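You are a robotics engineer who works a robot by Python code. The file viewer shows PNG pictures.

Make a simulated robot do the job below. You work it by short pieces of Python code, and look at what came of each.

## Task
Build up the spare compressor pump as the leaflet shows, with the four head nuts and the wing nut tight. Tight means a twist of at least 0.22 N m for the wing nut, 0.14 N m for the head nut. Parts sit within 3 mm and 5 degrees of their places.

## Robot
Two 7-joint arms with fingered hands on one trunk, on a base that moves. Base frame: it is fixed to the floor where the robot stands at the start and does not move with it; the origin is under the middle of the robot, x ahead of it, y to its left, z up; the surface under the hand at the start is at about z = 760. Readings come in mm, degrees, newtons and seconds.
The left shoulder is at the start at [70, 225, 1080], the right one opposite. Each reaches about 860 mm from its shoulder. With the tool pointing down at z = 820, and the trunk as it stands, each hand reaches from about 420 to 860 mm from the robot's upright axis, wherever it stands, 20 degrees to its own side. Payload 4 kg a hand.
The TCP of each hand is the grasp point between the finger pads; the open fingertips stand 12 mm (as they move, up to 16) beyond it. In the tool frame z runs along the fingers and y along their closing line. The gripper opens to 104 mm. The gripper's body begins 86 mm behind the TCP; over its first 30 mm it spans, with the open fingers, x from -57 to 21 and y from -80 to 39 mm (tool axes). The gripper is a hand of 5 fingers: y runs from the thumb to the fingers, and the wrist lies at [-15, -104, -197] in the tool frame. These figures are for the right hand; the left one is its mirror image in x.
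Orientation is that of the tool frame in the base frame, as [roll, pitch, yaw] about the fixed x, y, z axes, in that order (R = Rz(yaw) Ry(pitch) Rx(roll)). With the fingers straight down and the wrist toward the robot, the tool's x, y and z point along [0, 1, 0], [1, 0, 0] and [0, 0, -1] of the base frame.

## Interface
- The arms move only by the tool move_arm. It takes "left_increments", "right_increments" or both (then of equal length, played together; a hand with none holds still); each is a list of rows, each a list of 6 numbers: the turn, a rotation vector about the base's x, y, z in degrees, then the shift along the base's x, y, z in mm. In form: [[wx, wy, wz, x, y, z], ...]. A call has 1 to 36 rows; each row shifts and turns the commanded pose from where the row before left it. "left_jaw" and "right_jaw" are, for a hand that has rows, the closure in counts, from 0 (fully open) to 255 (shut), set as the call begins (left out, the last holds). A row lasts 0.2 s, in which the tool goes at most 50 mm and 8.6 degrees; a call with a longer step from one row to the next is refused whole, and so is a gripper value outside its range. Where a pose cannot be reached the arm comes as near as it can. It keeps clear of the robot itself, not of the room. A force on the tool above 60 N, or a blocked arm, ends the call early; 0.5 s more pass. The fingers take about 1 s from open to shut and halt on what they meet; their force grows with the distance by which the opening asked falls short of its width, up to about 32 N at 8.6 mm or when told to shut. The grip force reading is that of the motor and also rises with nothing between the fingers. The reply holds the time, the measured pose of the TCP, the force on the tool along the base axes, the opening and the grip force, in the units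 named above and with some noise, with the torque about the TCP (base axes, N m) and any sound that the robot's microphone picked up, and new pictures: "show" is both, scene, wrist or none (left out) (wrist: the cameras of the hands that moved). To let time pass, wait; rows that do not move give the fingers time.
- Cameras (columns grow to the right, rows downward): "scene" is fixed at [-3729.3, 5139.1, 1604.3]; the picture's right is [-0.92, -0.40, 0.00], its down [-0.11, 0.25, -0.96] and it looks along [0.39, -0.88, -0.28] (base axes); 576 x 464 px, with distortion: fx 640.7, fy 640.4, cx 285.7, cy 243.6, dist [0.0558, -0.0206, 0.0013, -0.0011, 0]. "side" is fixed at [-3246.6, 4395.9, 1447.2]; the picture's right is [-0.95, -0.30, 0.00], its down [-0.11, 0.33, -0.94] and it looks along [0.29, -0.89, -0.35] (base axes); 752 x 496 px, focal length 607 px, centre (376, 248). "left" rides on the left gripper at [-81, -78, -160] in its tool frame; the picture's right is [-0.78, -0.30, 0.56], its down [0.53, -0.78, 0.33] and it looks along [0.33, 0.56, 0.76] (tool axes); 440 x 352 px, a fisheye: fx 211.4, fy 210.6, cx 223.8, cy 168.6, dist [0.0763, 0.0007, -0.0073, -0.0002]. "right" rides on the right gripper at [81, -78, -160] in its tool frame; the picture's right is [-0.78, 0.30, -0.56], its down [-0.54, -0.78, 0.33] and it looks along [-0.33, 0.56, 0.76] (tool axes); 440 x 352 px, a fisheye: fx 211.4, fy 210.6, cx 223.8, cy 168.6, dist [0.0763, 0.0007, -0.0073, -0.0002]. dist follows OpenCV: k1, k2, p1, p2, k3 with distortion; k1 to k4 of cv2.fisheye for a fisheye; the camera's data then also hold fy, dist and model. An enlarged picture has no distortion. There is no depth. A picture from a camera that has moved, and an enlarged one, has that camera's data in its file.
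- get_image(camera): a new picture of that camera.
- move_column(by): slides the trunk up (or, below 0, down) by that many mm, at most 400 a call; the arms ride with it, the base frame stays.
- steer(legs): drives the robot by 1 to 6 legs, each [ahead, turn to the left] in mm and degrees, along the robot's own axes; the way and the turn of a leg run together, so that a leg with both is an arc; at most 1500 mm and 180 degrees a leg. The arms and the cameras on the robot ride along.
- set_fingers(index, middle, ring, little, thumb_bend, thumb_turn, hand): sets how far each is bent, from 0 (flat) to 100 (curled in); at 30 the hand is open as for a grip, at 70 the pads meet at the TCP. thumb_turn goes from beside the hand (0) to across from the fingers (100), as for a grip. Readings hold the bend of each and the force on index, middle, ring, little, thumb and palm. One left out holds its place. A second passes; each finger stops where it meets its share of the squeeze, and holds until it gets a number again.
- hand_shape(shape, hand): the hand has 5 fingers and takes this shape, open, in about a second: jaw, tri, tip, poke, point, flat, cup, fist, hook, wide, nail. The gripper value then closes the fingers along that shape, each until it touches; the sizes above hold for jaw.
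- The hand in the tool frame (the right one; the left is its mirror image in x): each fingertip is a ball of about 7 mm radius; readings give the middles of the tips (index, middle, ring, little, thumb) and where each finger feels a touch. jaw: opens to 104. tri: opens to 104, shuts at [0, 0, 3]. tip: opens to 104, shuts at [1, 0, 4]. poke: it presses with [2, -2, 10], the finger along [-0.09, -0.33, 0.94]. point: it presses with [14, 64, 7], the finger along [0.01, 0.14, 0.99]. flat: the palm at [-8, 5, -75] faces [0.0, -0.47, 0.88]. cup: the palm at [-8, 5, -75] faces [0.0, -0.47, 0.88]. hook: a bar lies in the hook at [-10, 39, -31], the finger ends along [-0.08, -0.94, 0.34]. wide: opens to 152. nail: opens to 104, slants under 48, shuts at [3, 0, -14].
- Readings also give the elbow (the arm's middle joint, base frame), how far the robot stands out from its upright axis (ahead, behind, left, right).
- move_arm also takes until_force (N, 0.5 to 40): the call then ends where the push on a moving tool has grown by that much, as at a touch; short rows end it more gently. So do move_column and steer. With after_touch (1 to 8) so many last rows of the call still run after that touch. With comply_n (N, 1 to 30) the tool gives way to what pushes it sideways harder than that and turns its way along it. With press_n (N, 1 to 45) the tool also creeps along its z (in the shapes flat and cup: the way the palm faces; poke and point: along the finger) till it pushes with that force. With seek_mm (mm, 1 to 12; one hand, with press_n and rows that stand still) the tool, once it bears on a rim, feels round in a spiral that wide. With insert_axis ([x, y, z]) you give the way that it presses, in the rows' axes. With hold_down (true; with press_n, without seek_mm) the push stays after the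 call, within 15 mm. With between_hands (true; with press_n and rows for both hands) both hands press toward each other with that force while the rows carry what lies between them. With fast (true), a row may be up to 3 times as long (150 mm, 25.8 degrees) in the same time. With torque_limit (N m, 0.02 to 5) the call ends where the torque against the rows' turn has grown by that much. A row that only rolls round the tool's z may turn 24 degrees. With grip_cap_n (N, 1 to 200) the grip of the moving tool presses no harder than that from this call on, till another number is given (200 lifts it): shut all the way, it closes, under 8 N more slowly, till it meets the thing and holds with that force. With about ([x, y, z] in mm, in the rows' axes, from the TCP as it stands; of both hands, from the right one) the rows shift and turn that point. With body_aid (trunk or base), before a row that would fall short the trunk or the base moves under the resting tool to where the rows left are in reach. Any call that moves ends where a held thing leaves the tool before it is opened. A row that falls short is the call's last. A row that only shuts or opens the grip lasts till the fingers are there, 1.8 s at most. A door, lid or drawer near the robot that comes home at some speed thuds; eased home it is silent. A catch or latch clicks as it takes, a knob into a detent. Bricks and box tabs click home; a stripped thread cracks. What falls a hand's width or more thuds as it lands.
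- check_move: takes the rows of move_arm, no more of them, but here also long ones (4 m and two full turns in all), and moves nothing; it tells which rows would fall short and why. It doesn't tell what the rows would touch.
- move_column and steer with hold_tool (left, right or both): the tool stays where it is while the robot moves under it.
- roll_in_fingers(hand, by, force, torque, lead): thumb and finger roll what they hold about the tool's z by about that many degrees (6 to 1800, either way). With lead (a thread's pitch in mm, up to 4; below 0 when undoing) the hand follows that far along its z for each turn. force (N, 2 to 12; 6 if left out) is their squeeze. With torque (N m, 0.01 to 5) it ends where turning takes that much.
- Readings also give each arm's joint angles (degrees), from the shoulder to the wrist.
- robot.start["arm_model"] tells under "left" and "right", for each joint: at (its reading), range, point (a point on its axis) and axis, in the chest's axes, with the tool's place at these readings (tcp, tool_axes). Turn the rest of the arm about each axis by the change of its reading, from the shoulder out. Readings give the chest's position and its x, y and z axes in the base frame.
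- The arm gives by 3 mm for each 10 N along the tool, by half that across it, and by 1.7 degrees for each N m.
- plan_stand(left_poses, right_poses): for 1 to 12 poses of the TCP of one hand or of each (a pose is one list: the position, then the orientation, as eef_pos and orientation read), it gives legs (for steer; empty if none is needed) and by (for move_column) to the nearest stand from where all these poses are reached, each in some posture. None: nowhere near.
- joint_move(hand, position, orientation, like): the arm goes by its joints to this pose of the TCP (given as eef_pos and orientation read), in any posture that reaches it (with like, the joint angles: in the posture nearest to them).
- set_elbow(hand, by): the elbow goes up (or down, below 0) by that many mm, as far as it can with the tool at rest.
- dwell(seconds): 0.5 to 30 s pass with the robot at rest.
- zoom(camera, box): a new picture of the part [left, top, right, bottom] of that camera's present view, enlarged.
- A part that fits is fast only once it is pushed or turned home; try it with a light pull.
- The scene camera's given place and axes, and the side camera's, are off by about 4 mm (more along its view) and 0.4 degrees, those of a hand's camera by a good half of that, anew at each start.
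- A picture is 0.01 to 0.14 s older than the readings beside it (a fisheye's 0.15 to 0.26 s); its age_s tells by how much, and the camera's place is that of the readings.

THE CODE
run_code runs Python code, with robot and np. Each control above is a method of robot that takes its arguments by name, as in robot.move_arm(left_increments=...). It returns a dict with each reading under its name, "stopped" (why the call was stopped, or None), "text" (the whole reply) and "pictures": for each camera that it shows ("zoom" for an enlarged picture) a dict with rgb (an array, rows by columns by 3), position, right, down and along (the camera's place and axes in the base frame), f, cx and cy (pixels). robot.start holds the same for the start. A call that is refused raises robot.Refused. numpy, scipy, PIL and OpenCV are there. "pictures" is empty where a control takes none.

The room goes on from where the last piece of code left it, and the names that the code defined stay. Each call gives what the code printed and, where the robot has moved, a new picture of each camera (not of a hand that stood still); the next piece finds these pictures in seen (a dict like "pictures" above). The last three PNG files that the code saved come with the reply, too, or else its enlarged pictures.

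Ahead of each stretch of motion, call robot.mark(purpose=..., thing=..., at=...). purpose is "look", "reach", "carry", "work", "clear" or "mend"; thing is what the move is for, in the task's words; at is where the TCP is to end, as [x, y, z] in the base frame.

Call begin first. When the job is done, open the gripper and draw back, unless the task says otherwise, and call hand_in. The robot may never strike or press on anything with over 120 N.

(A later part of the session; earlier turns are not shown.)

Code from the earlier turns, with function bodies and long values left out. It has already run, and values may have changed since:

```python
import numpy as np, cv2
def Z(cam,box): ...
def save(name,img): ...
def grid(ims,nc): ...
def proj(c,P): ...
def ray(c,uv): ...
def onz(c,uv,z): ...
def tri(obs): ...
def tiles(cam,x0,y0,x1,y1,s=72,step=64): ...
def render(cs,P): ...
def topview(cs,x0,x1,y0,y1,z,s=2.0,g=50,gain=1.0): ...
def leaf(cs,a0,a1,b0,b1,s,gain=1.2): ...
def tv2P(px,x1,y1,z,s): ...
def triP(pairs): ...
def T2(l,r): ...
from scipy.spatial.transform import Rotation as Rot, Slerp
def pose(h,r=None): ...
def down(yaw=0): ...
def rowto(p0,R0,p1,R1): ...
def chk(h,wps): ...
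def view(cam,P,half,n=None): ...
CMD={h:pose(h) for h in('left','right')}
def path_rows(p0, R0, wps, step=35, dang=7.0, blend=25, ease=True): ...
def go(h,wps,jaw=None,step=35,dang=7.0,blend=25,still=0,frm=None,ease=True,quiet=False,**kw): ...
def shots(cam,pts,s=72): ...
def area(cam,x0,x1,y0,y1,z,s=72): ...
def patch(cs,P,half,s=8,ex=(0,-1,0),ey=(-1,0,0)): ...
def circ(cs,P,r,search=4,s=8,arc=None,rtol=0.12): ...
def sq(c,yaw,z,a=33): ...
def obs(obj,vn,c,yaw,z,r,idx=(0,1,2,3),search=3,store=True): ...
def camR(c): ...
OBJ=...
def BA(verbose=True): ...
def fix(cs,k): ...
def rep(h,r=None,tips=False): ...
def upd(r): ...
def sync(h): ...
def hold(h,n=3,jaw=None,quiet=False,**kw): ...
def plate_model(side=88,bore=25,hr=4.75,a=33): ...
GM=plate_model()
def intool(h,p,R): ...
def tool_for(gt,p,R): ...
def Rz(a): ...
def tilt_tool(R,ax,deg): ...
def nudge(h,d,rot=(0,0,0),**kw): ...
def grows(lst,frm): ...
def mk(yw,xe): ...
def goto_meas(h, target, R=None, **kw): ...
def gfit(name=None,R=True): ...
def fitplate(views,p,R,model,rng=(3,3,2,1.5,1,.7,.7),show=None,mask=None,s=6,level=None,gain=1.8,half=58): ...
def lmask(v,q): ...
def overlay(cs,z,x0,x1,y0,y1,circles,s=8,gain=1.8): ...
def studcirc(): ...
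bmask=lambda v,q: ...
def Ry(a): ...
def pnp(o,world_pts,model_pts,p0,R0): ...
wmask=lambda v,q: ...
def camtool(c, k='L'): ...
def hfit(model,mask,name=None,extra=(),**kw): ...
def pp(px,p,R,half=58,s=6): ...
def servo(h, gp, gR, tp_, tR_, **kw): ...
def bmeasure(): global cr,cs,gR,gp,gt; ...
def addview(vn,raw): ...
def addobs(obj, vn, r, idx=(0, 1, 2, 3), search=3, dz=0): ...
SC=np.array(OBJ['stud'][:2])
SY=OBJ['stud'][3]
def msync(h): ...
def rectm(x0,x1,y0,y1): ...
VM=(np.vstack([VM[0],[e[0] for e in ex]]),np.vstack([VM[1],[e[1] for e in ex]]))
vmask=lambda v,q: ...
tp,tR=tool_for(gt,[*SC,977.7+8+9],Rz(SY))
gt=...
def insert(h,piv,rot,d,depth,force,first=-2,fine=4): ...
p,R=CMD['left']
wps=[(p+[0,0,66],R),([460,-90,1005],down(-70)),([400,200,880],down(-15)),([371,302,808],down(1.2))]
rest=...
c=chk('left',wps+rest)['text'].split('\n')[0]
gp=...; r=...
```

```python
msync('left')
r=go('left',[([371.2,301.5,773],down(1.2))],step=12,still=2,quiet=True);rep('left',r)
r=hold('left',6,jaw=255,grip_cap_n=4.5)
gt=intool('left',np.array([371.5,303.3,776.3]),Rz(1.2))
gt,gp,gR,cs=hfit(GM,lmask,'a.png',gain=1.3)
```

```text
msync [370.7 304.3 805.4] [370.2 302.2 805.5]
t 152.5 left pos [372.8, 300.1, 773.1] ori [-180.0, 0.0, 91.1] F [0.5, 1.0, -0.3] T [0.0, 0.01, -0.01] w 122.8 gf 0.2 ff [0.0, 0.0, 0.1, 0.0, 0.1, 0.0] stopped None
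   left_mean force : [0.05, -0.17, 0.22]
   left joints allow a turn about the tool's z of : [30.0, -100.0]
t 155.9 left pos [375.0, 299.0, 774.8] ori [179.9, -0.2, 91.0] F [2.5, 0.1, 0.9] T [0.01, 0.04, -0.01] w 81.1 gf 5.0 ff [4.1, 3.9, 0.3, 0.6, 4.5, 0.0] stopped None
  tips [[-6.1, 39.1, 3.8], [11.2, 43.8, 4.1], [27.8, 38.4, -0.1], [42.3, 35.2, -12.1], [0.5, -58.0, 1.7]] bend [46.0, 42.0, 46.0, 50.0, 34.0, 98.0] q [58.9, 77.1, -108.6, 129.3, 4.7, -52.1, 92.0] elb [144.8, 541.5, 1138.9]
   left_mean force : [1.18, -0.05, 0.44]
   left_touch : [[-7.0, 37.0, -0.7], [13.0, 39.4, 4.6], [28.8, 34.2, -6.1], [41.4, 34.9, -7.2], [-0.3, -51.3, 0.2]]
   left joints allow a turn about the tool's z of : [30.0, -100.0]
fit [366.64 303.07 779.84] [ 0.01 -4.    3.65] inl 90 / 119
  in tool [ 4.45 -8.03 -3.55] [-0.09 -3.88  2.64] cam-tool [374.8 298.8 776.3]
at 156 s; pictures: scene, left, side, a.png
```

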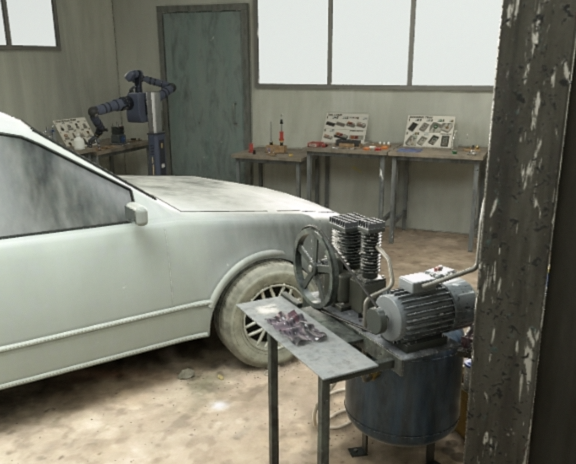

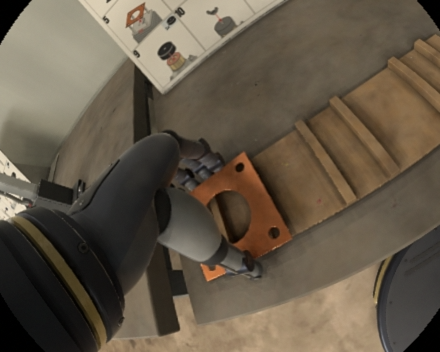

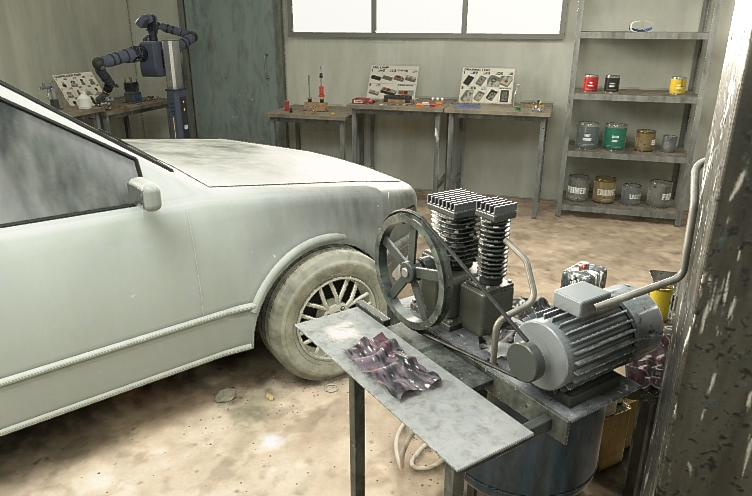

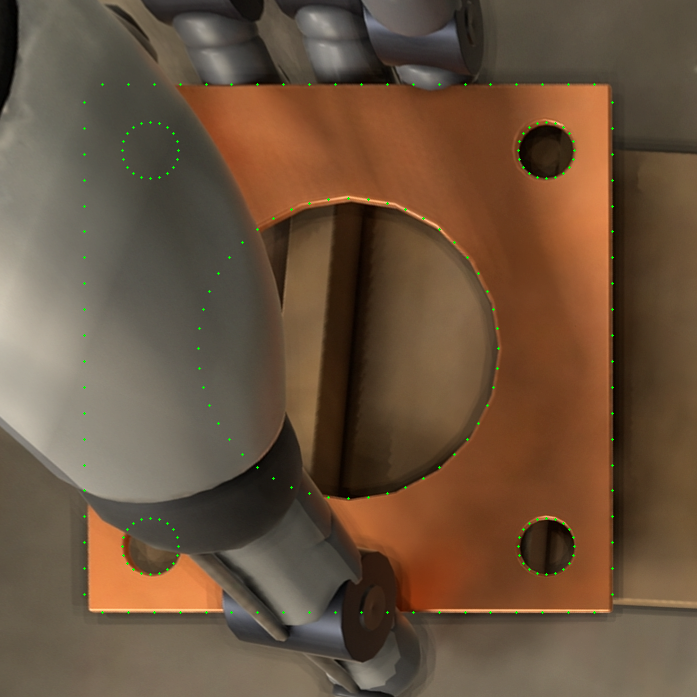

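```python
robot.mark(purpose='mend',thing='orange head gasket, centred grip',at=[373.5,301,773])
sync('left');p,R=CMD['left']
r=go('left',[(p+[6.5,1,0],down(-1))],step=4,ease=False,still=1,quiet=True);rep('left',r,tips=True)
r=go('left',[([374,301.3,773],down(1))],jaw=78,step=3,ease=False,still=2,quiet=True);rep('left',r,tips=True)
raw=area('left',320,425,255,355,[776]);cs=fix(raw,'L');print(camtool(raw[0])[0])
gp,gR=fitplate([cs],[373,304,776.3],Rz(1.5),GM,show='a.png',mask=lmask,level=(1,5),gain=1.3)
```

```text
t 156.7 left pos [378.2, 300.8, 774.8] ori [-179.8, -0.1, 89.0] F [0.6, -1.1, 0.9] T [0.01, 0.1, 0.02] w 84.6 gf 4.6 ff [3.0, 1.3, 0.3, 0.6, 4.4, 0.0] stopped None
  tips [[-6.1, 39.1, 3.8], [10.6, 40.1, 3.4], [27.8, 38.4, -0.1], [42.3, 35.2, -12.1], [1.3, -57.7, 2.0]] bend [46.0, 45.0, 46.0, 51.0, 33.0, 98.0] q [59.6, 77.1, -108.5, 128.3, 6.2, -49.9, 89.3] elb [145.3, 542.5, 1143.2]
   left_touch : [[-7.5, 36.9, -6.0], [11.8, 34.1, 3.7], [27.7, 34.8, -4.6], [42.5, 34.5, -6.7], [1.0, -51.7, -1.6]]
   left joints allow a turn about the tool's z of : [30.0, -110.0]
t 158.2 left pos [370.7, 301.6, 773.9] ori [-179.8, -0.2, 91.0] F [-0.1, -0.7, -0.1] T [0.0, -0.02, -0.01] w 107.2 gf 0.0 ff [0.0, 0.0, 0.0, 0.0, 0.1, 0.0] stopped None
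  tips [[-6.3, 59.7, 2.6], [11.0, 59.8, 4.4], [28.0, 60.2, -0.6], [43.3, 58.2, -18.8], [0.7, -61.1, 0.8]] bend [30.0, 29.0, 30.0, 30.0, 35.0, 97.0] q [58.3, 77.7, -108.5, 129.3, 4.5, -51.6, 91.7] elb [138.3, 544.4, 1140.4]
   left_mean force : [0.13, 0.13, -0.05]
   left joints allow a turn about the tool's z of : [30.0, -100.0]
[371.49374757 302.16780117 773.33800702]
fit [374.73 306.25 776.48] [ 0.02 -0.02  3.2 ] inl 34 / 49
at 158 s; pictures: scene, left, side, a.png
```

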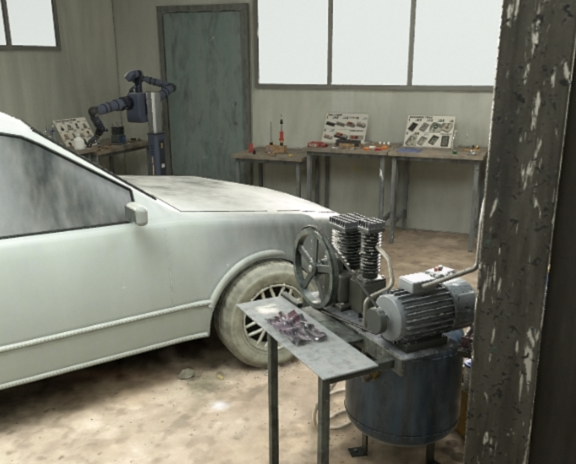

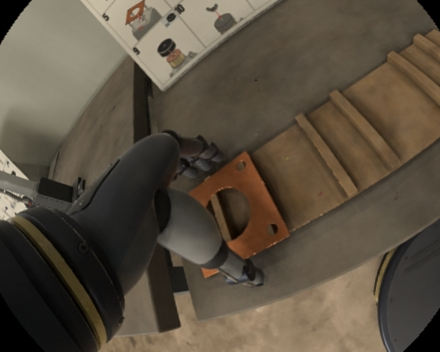

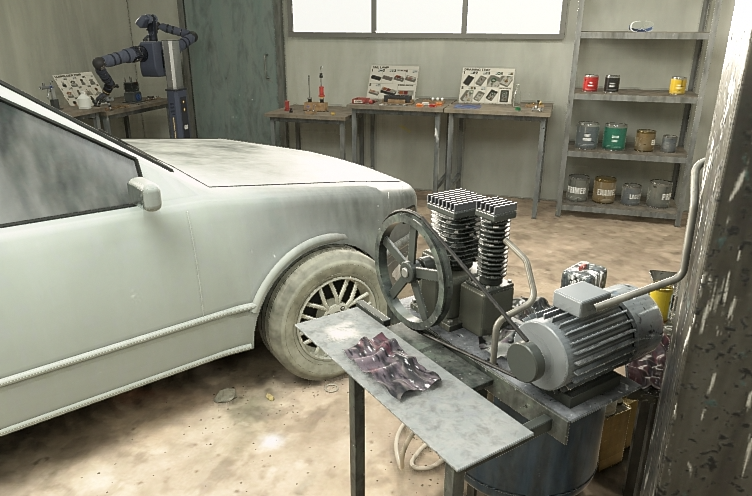

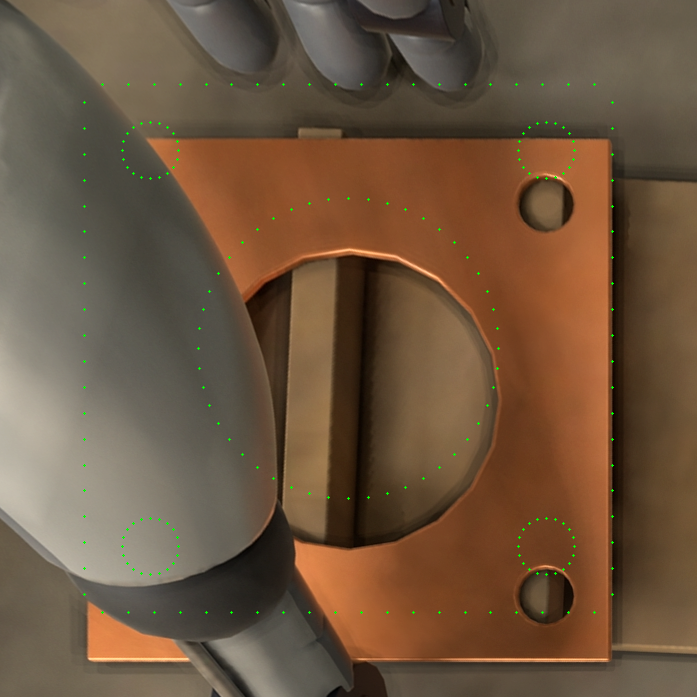

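```python
p,R=CMD['left']
r=go('left',[([384.5,303,773],down(1.8))],step=4,ease=False,still=1,quiet=True);rep('left',r)
raw=area('left',320,425,255,355,[776]);cs=fix(raw,'L');print(camtool(raw[0])[0])
hp=camtool(raw[0])[0]
gp,gR=fitplate([cs],[hp[0]-10,305.8,776.3],Rz(2.5),GM,show='a.png',mask=lmask,level=(1,5),gain=1.3,rng=(4,4,3,2,1,.7))
```

```text
t 159.1 left pos [381.8, 305.2, 773.3] ori [-179.7, -0.3, 91.9] F [0.3, -0.1, -0.3] T [-0.05, 0.0, 0.0] w 107.0 gf 0.1 ff [0.1, 0.0, 0.0, 0.1, 0.3, 0.1] stopped None
   left joints allow a turn about the tool's z of : [30.0, -110.0]
[380.95496354 305.03890195 773.91825609]
fit [372.26 308.29 775.59] [0.01 0.06 3.53] inl 99 / 120
at 159 s; pictures: scene, left, side, a.png
```

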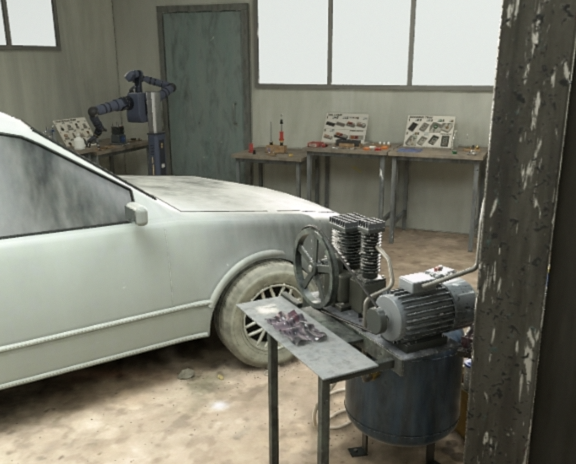

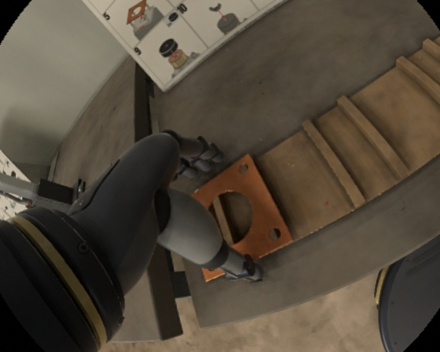

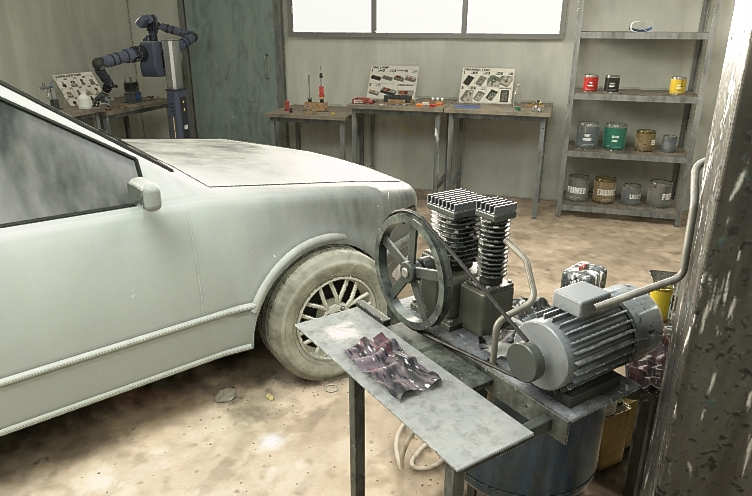

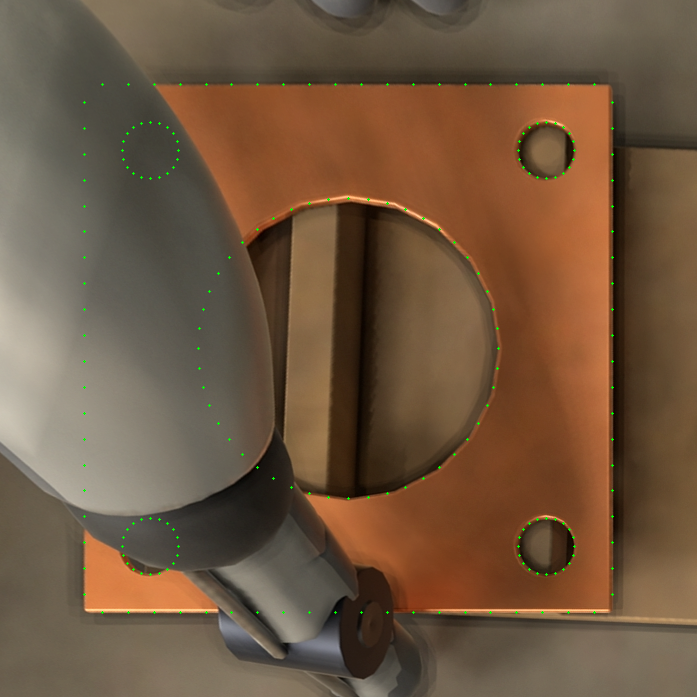

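```python
gp0,gR0=gp,gR
r=go('left',[([374.3,304,772.7],down(3.3))],step=6,ease=False,still=1,quiet=True);rep('left',r)
r=hold('left',3,jaw=255,grip_cap_n=5)
gt=intool('left',gp0,gR0)
robot.mark(purpose='carry',thing='orange head gasket',at=[487,-203,940])
r=nudge('left',[0,0,10],step=5,ease=False,still=3,quiet=True);rep('left',r,tips=True)
gt,gp,gR,cs=hfit(GM,lmask,'a.png',gain=1.3)
```

```text
t 159.8 left pos [371.5, 305.0, 773.1] ori [-179.9, -0.1, 93.3] F [0.1, -0.3, -0.6] T [0.02, 0.02, 0.01] w 107.0 gf 0.0 ff [0.0, 0.0, 0.0, 0.0, 0.1, 0.1] stopped None
   left joints allow a turn about the tool's z of : [30.0, -100.0]
t 161.5 left pos [371.0, 304.7, 772.6] ori [-179.8, -0.1, 93.3] F [1.5, -0.3, -0.4] T [0.01, -0.04, -0.03] w 88.3 gf 4.5 ff [2.4, 1.4, 0.7, 0.0, 3.6, 0.1] stopped None
  tips [[-6.0, 49.7, 5.1], [11.4, 46.9, 4.1], [27.1, 49.4, -0.8], [41.6, 44.9, -13.3], [0.4, -50.5, 3.4]] bend [37.0, 39.0, 38.0, 43.0, 35.0, 98.0] q [60.3, 77.2, -110.4, 129.3, 4.7, -53.3, 94.0] elb [146.6, 544.2, 1143.4]
   left_mean force : [0.49, 0.08, 0.21]
   left_touch : [[-7.1, 44.1, -0.5], [10.9, 42.1, 2.0], [27.0, 42.6, -0.6], None, [-0.2, -43.7, -0.9]]
   left joints allow a turn about the tool's z of : [30.0, -100.0]
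t 162.6 left pos [371.3, 306.4, 782.3] ori [-179.9, -0.1, 93.3] F [-0.2, -0.5, -0.9] T [0.03, -0.01, 0.02] w 86.7 gf 5.1 ff [1.8, 1.1, 0.7, 0.1, 3.6, 0.0] stopped None
  tips [[-5.6, 48.1, 3.3], [10.8, 45.7, 4.4], [26.7, 47.8, -0.4], [41.6, 44.9, -13.3], [0.1, -52.7, 3.7]] bend [38.0, 40.0, 39.0, 43.0, 35.0, 98.0] q [61.1, 78.2, -109.8, 130.5, 6.3, -53.6, 92.6] elb [139.3, 544.4, 1147.2]
   left_mean force : [0.47, 0.19, -0.86]
   left_touch : [[-7.4, 43.8, -0.8], [11.1, 43.7, 0.3], [26.5, 43.5, -0.7], None, [-0.2, -44.5, -1.4]]
   left joints allow a turn about the tool's z of : [30.0, -100.0]
fit [371.86 307.54 784.1 ] [ 0.15 -0.05  4.5 ] inl 98 / 126
  in tool [ 1.64 -1.19 -2.22] [-0.01 -0.23  1.19] cam-tool [373.1 306.  781.9]
at 163 s; pictures: scene, left, side, a.png
```

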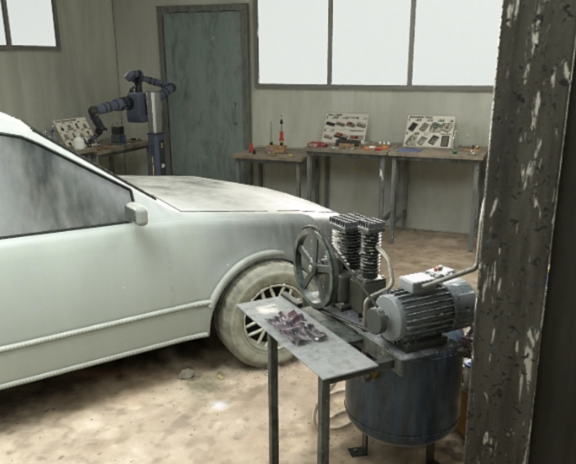

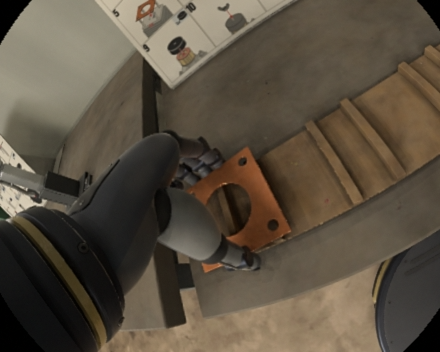

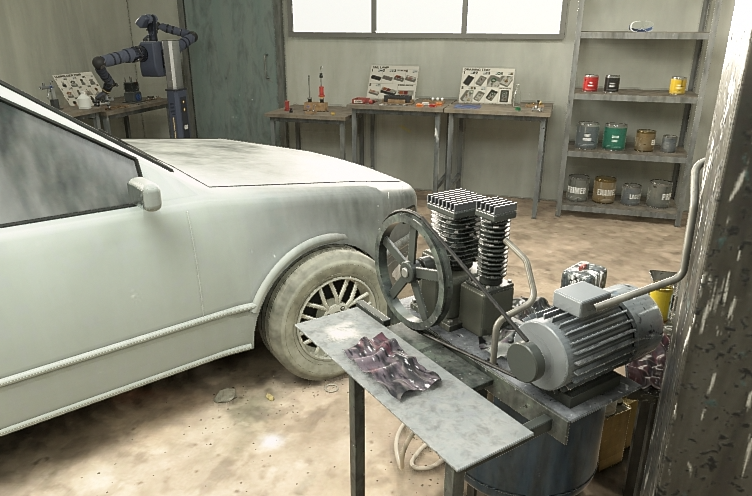

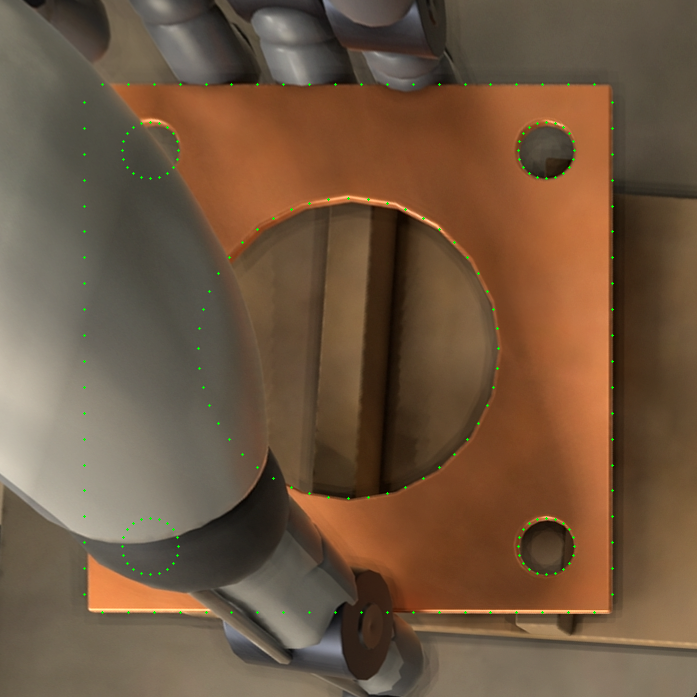

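```python
msync('left')
tp,tR=tool_for(gt,[*SC,977.7+1.2+6],Rz(SY));print(tp)
p,R=CMD['left']
wps=[([378,285,835],R),([435,-65,1003],tR),(tp+[0,0,20],tR),(tp,tR)]
c=robot.check_move(left_increments=path_rows(p,R,wps,step=36))['text'].split('\n')[0];print(c)
if 'every row' in c:
    r=go('left',wps,step=36,still=3,quiet=True);rep('left',r,tips=True)
    if not r['stopped']:
        gt,gp,gR,cs=hfit(GM,lmask,'a.png',gain=1.3,extra=[940,978])
        cr=fix(area('right',430,540,-258,-145,[939,978,985]),'R')
        gpr,gRr=fitplate([cr],gp+[0,-1,0],gR,GM,mask=lambda v,q:q[1]<0,rng=(3,2,1.5,1,.7))
        save('b.png',grid([overlay(cs,978,415,545,-265,-135,studcirc(),s=5.5,gain=1.4),overlay(cr,978,415,545,-265,-135,studcirc(),s=5.5,gain=1.4)],2))
```

```text
msync [371.3 306.4 782.3] [373.1 306.  781.9]
[ 486.80229821 -202.59910558  982.67527346]
every row is in reach
t 163.6 left pos [373.2, 299.2, 799.2] ori [-179.9, -0.1, 93.3] F [0.3, 0.7, 0.0] T [0.0, 0.01, 0.0] w 82.0 gf 5.0 ff [0.0, 0.0, 0.1, 0.1, 0.1, 0.0] stopped stopped in row 3 (left hand): the held thing left the tool; the commanded pose is now the measured one
  tips [[-5.9, 44.4, 5.2], [11.0, 43.7, 4.2], [27.1, 44.4, 0.6], [42.1, 44.3, -13.4], [0.3, -43.5, 5.2]] bend [41.0, 42.0, 42.0, 44.0, 37.0, 99.0] q [62.0, 78.8, -107.9, 133.2, 9.3, -55.9, 90.4] elb [136.9, 546.1, 1150.1]
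   left joints allow a turn about the tool's z of : [30.0, -100.0]
   stopped in row 3 (left hand) : the held thing left the tool; the commanded pose is now the measured one
at 164 s; pictures: scene, left, side
```

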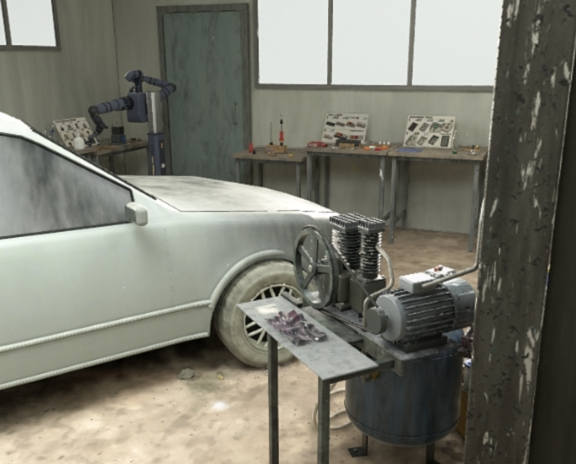

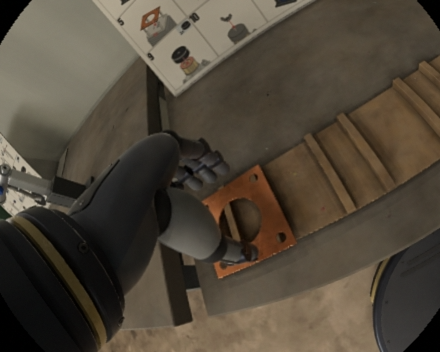

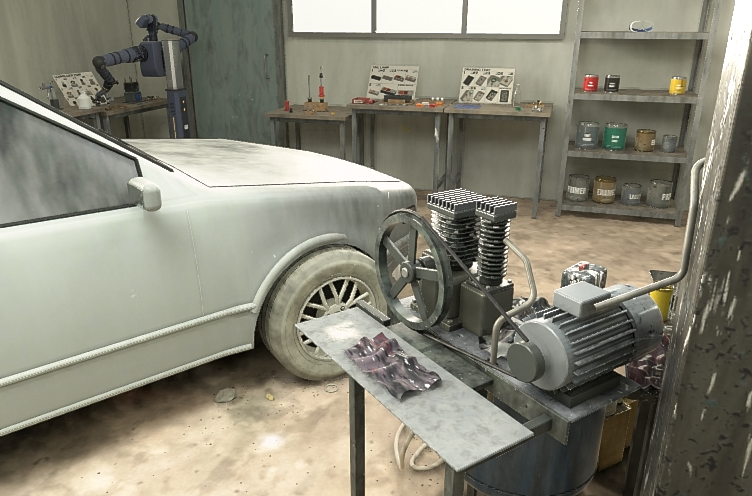

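```python
raw=area('left',310,435,245,365,[776]);cs=fix(raw,'L');print(camtool(raw[0])[0])
save('a.png',topview(cs,290,440,230,380,776,s=6,g=20,gain=1.4))
save('c.png',Z('side',[78,85,118,115])['rgb'])
```

```text
[371.89514204 298.22511064 800.97189079]
at 166 s; pictures: a.png, c.png
```

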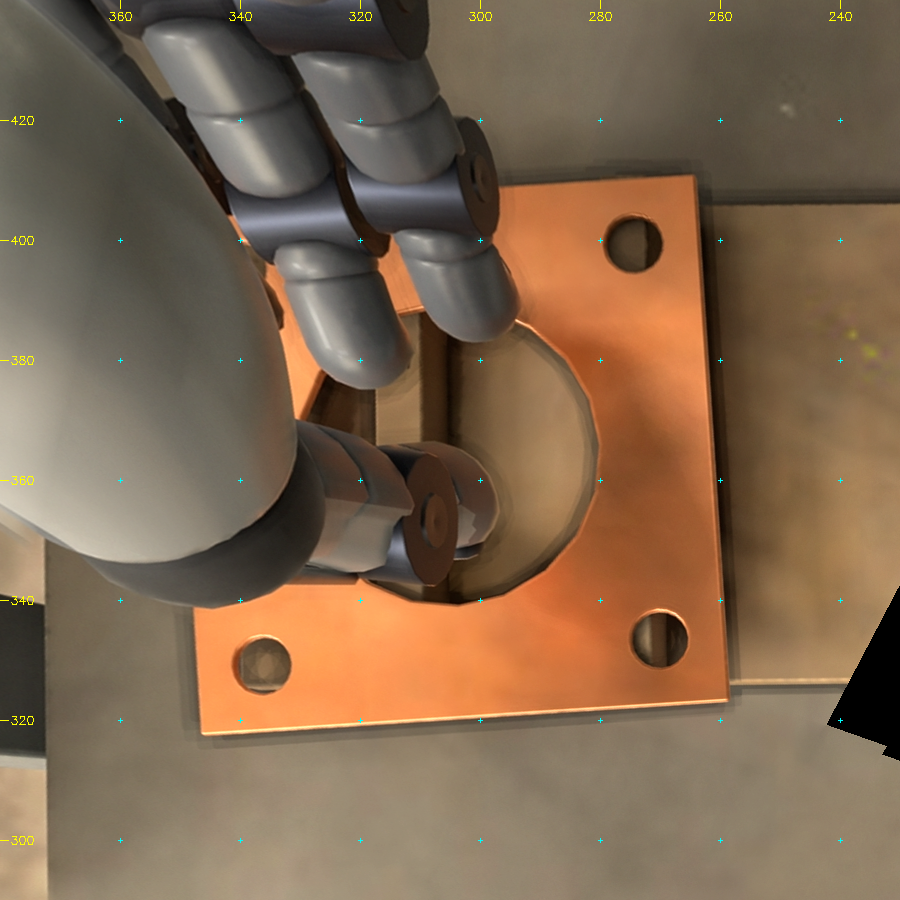

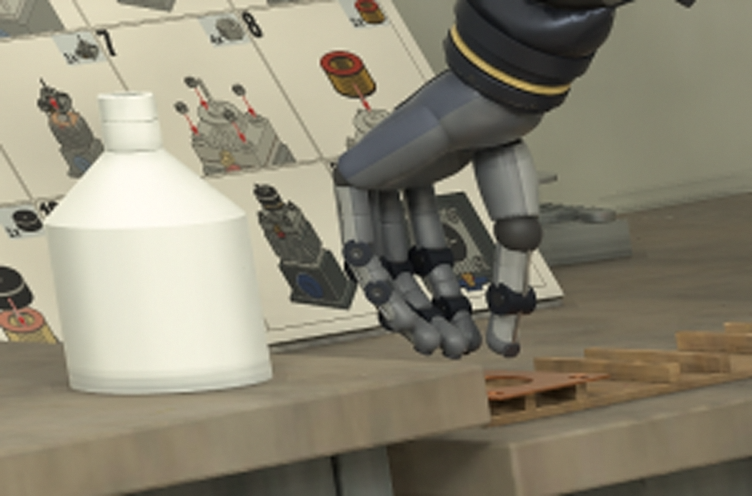

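```python
robot.mark(purpose='mend',thing='slipped orange head gasket',at=[370,304,772])
msync('left')
Ro=Ry(-1.6)*down(3.6)
r=hold('left',1,jaw=78,quiet=True)
r=go('left',[([369,303.5,783],Ro),([369,303.5,773],Ro),([381.5,304,772.5],Ro)],step=6,blend=3,ease=False,still=1,quiet=True);rep('left',r)
raw=area('left',320,425,255,355,[776]);cs=fix(raw,'L');hp=camtool(raw[0])[0];print(hp)
gp,gR=fitplate([cs],[hp[0]-9,306,776.3],Rz(3.8),GM,show='a.png',mask=lmask,level=(1,5),gain=1.3,rng=(4,4,3,2,1,.7))
```

```text
msync [373.2 299.2 799.2] [371.9 298.2 801. ]
t 170.1 left pos [381.6, 304.2, 771.9] ori [178.5, -0.1, 93.4] F [-0.1, 0.0, -0.4] T [-0.01, 0.0, 0.03] w 104.6 gf 0.0 ff [0.0, 0.0, 0.0, 0.1, 0.3, 0.1] stopped None
   left joints allow a turn about the tool's z of : [40.0, -100.0]
[381.48340671 303.93977617 772.21090901]
fit [374.1  306.01 774.38] [-0.01  0.09  5.28] inl 100 / 122
at 170 s; pictures: scene, left, side, a.png
```

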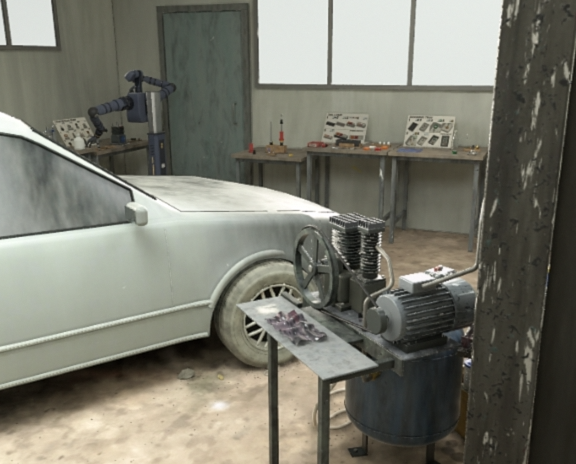

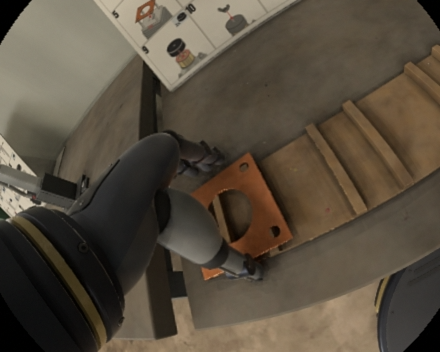

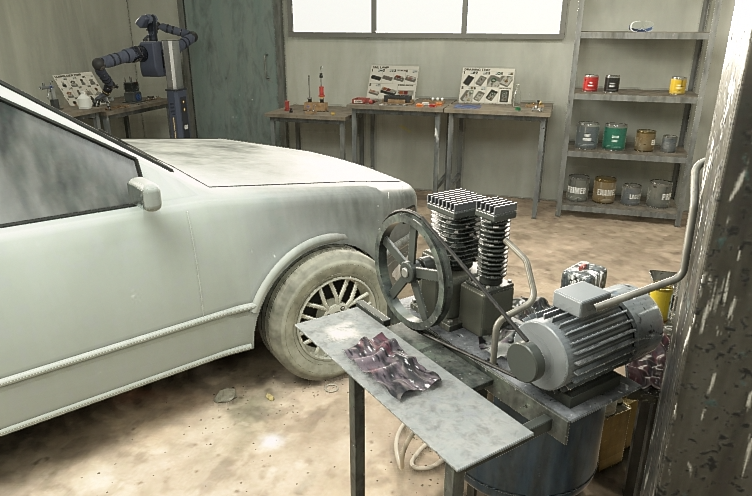

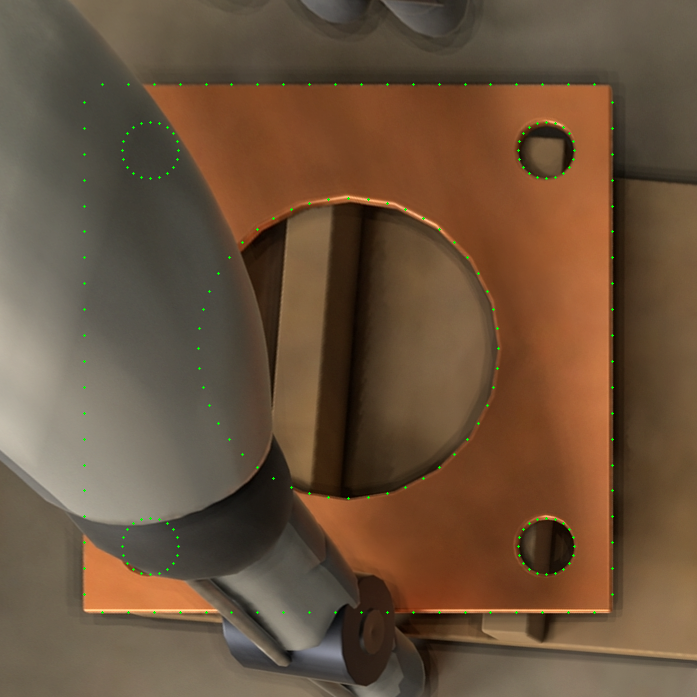

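```python
gp0,gR0=gp,gR
Ro=Ry(-1.6)*down(4.6)
r=go('left',[([371.3,303.8,771.2],Ro)],step=6,ease=False,still=1,quiet=True);rep('left',r)
r=hold('left',4,jaw=255,grip_cap_n=12)
gt=intool('left',gp0,gR0)
robot.mark(purpose='carry',thing='orange head gasket',at=[483,-203,940])
r=nudge('left',[0,0,12],step=6,ease=False,still=2,quiet=True);rep('left',r,tips=True)
gt,gp,gR,cs=hfit(GM,lmask,'a.png',gain=1.3)
```

```text
t 170.9 left pos [369.9, 302.6, 770.8] ori [178.3, -0.1, 94.5] F [0.4, -0.4, 1.0] T [-0.04, 0.01, 0.02] w 97.3 gf 0.0 ff [0.4, 0.1, 0.0, 0.0, 0.0, 0.0] stopped None
   left joints allow a turn about the tool's z of : [40.0, -100.0]
t 172.7 left pos [370.2, 302.9, 771.8] ori [178.8, 0.0, 94.4] F [-0.3, 0.5, 3.1] T [-0.07, 0.27, -0.02] w 86.6 gf 12.0 ff [4.2, 3.0, 1.9, 0.0, 11.1, 0.0] stopped None
  tips [[-6.6, 51.4, 5.1], [10.8, 47.9, 3.9], [28.4, 50.0, 0.4], [42.8, 47.7, -14.3], [1.0, -48.1, 2.8]] bend [34.0, 39.0, 38.0, 40.0, 38.0, 99.0] q [56.8, 76.8, -108.2, 129.7, 1.4, -54.9, 96.8] elb [144.7, 542.2, 1135.3]
   left_mean force : [0.28, -0.12, 1.05]
   left_touch : [[-6.7, 45.4, -3.1], [11.4, 42.7, 3.4], [28.2, 44.8, -2.2], None, [-0.2, -47.4, 2.8]]
   left joints allow a turn about the tool's z of : [40.0, -100.0]
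t 173.9 left pos [370.9, 304.6, 783.0] ori [178.6, -0.2, 94.5] F [0.1, 0.0, -0.1] T [-0.04, -0.01, -0.01] w 82.9 gf 11.8 ff [6.0, 3.1, 2.4, 0.3, 11.0, 0.0] stopped None
  tips [[-5.9, 52.7, 5.5], [10.5, 46.1, 4.0], [28.0, 47.9, 1.1], [41.7, 46.7, -14.8], [-1.0, -45.7, 3.8]] bend [34.0, 40.0, 39.0, 42.0, 40.0, 98.0] q [57.5, 78.0, -107.6, 131.2, 2.4, -55.3, 95.6] elb [141.1, 543.4, 1143.5]
   left_mean force : [0.41, 0.02, -0.08]
   left_touch : [[-5.6, 45.9, -3.1], [10.5, 44.7, -1.8], [28.6, 45.1, -5.8], [42.6, 45.1, -10.2], [-1.4, -41.2, -3.7]]
   left joints allow a turn about the tool's z of : [40.0, -100.0]
fit [373.21 307.69 787.37] [ 7.62 -0.89  6.7 ] inl 98 / 124
  in tool [ 3.24  1.4  -4.93] [7.6  0.6  2.32] cam-tool [372.2 304.4 782.4]
at 174 s; pictures: scene, left, side, a.png
```

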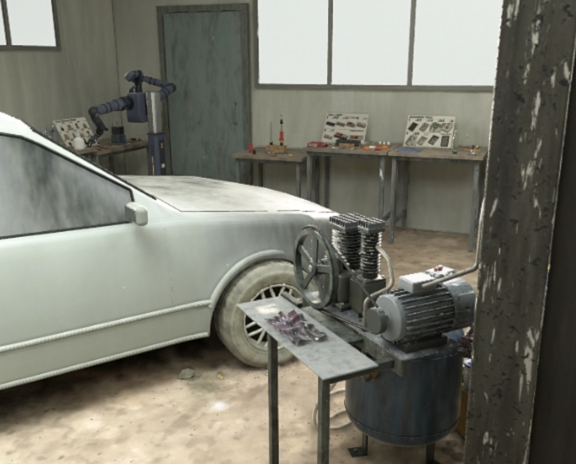

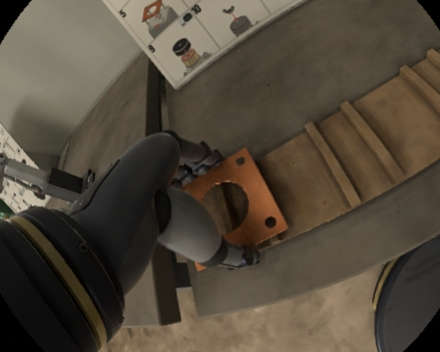

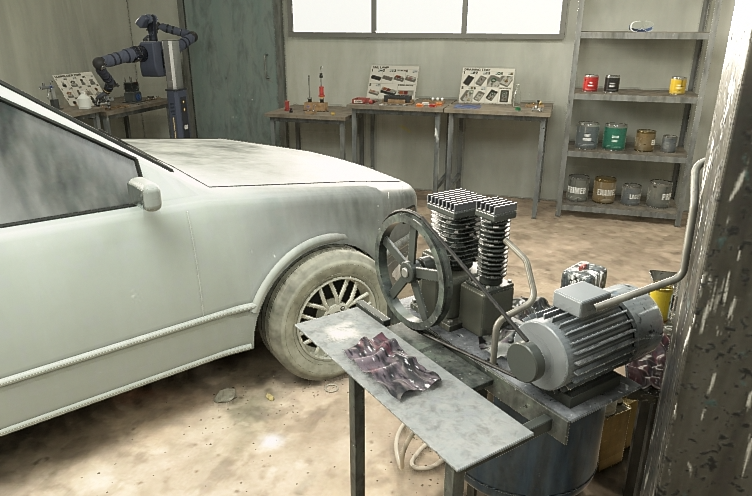

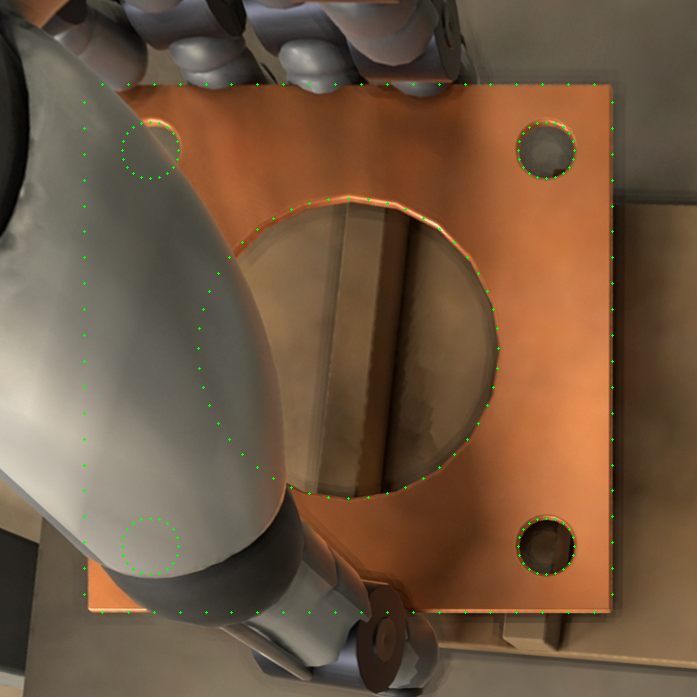

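```python
msync('left')
tp,tR=tool_for(gt,[392,140,803],Rz(3))
p,R=CMD['left']
wps=[(p+[2,-8,12],R),(tp,tR)]
c=robot.check_move(left_increments=path_rows(p,R,wps,step=28,blend=10))['text'].split('\n')[0];print(c)
if 'every row' in c:
    r=go('left',wps,step=28,blend=10,still=1,quiet=True);rep('left',r,tips=True)
    if not r['stopped']: gt,gp,gR,cs=hfit(GM,lmask,'a.png',gain=1.3)
```

```text
msync [370.9 304.6 783. ] [372.2 304.4 782.4]
every row is in reach
t 176.1 left pos [389.6, 135.1, 797.6] ori [179.0, 7.6, 90.5] F [-1.3, -0.2, -0.5] T [0.0, 0.02, 0.0] w 85.0 gf 12.1 ff [6.0, 2.3, 2.6, 0.9, 10.8, 0.1] stopped None
  tips [[-4.9, 52.9, 4.8], [10.5, 44.7, 3.7], [28.0, 46.8, 0.0], [41.7, 47.4, -13.8], [-0.7, -46.6, 3.1]] bend [34.0, 41.0, 39.0, 41.0, 39.0, 98.0] q [58.7, 51.9, -103.9, 132.2, 8.8, -72.7, 102.0] elb [255.1, 474.1, 1072.1]
   left_touch : [[-5.8, 45.6, -2.2], [9.8, 45.0, -4.2], [26.1, 44.5, -6.5], [42.7, 43.4, -9.7], [-0.9, -42.1, -3.3]]
   left joints allow a turn about the tool's z of : [80.0, -80.0]
fit [390.02 140.25 801.37] [-0.01 -0.72  2.34] inl 82 / 120
  in tool [ 4.22  1.52 -3.48] [7.57 0.08 1.7 ] cam-tool [388.6 135.6 798.4]
at 176 s; pictures: scene, left, side, a.png
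```

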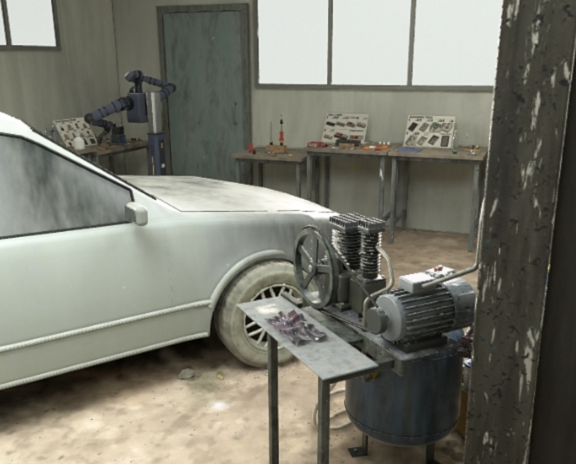

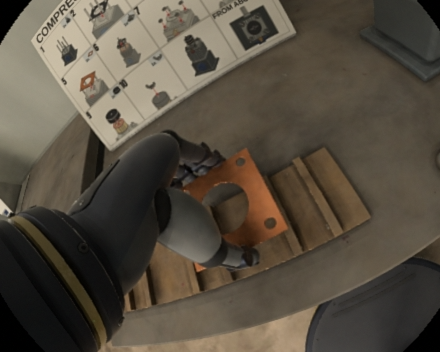

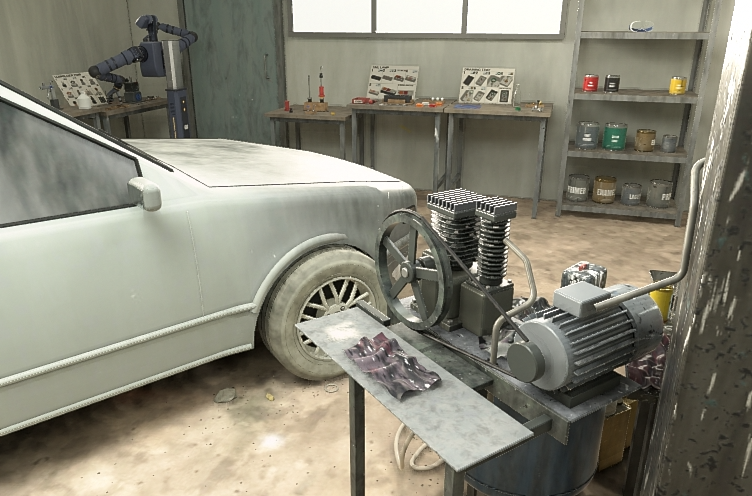

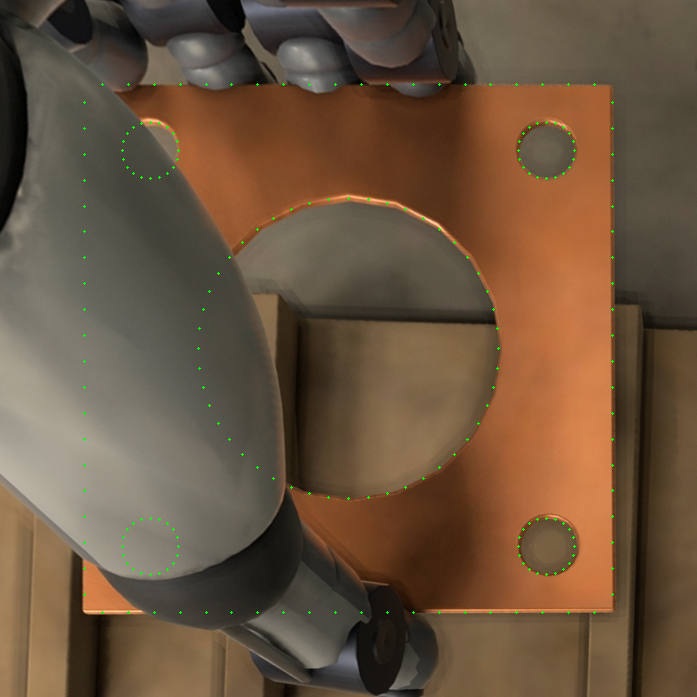

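```python
msync('left')
tp,tR=tool_for(gt,[*SC,977.7+1.2+6],Rz(SY));print(tp)
p,R=CMD['left']
wps=[([440,-70,1003],tR),(tp+[0,0,21],tR),(tp,tR)]
c=robot.check_move(left_increments=path_rows(p,R,wps,step=30))['text'].split('\n')[0];print(c)
if 'every row' in c:
    r=go('left',wps,step=30,still=3,quiet=True);rep('left',r,tips=True)
    if not r['stopped']:
        gt,gp,gR,cs=hfit(GM,lmask,'a.png',gain=1.3,extra=[940,978])
        cr=fix(area('right',430,540,-258,-145,[939,978,985]),'R')
        gpr,gRr=fitplate([cr],gp+[0,-1,0],gR,GM,mask=lambda v,q:q[1]<0 or q[0]<-20,rng=(3,2,1.5,1,.7))
        save('b.png',grid([overlay(cs,978,415,545,-265,-135,studcirc(),s=5.5,gain=1.4),overlay(cr,978,415,545,-265,-135,studcirc(),s=5.5,gain=1.4)],2))
```

```text
msync [389.6 135.1 797.6] [388.6 135.6 798.4]
[ 484.04661652 -205.57044634  981.99731035]
every row is in reach
t 180.3 left pos [484.4, -206.5, 984.1] ori [179.5, 7.9, 89.3] F [0.1, -0.1, -1.4] T [0.0, -0.02, 0.01] w 84.4 gf 11.8 ff [5.5, 2.4, 2.1, 0.8, 10.2, 0.0] stopped None
  tips [[-4.7, 52.1, 4.3], [10.5, 44.7, 3.7], [27.4, 47.4, 1.2], [43.3, 47.5, -14.3], [-0.7, -46.6, 3.1]] bend [34.0, 41.0, 40.0, 41.0, 39.0, 98.0] q [86.6, -10.2, -89.2, 85.7, 48.5, -87.9, 98.2] elb [392.6, 146.4, 1169.1]
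   left_mean force : [0.24, 0.33, -0.83]
   left_touch : [[-6.6, 45.7, -1.8], [11.2, 44.9, -2.8], [28.0, 44.1, -6.3], [42.3, 43.6, -10.0], [-0.8, -42.7, -3.7]]
   left joints allow a turn about the tool's z of : [140.0, -30.0]
fit [ 486.58 -201.95  986.62] [1.87 0.86 1.55] inl 88 / 122
  in tool [ 4.06  1.59 -3.57] [9.64 1.06 2.3 ] cam-tool [ 485.  -206.4  983.6]
fit [ 484.89 -203.06  988.88] [ 0.96 -0.85  1.08] inl 56 / 78
at 180 s; pictures: scene, left, side, a.png, b.png
```

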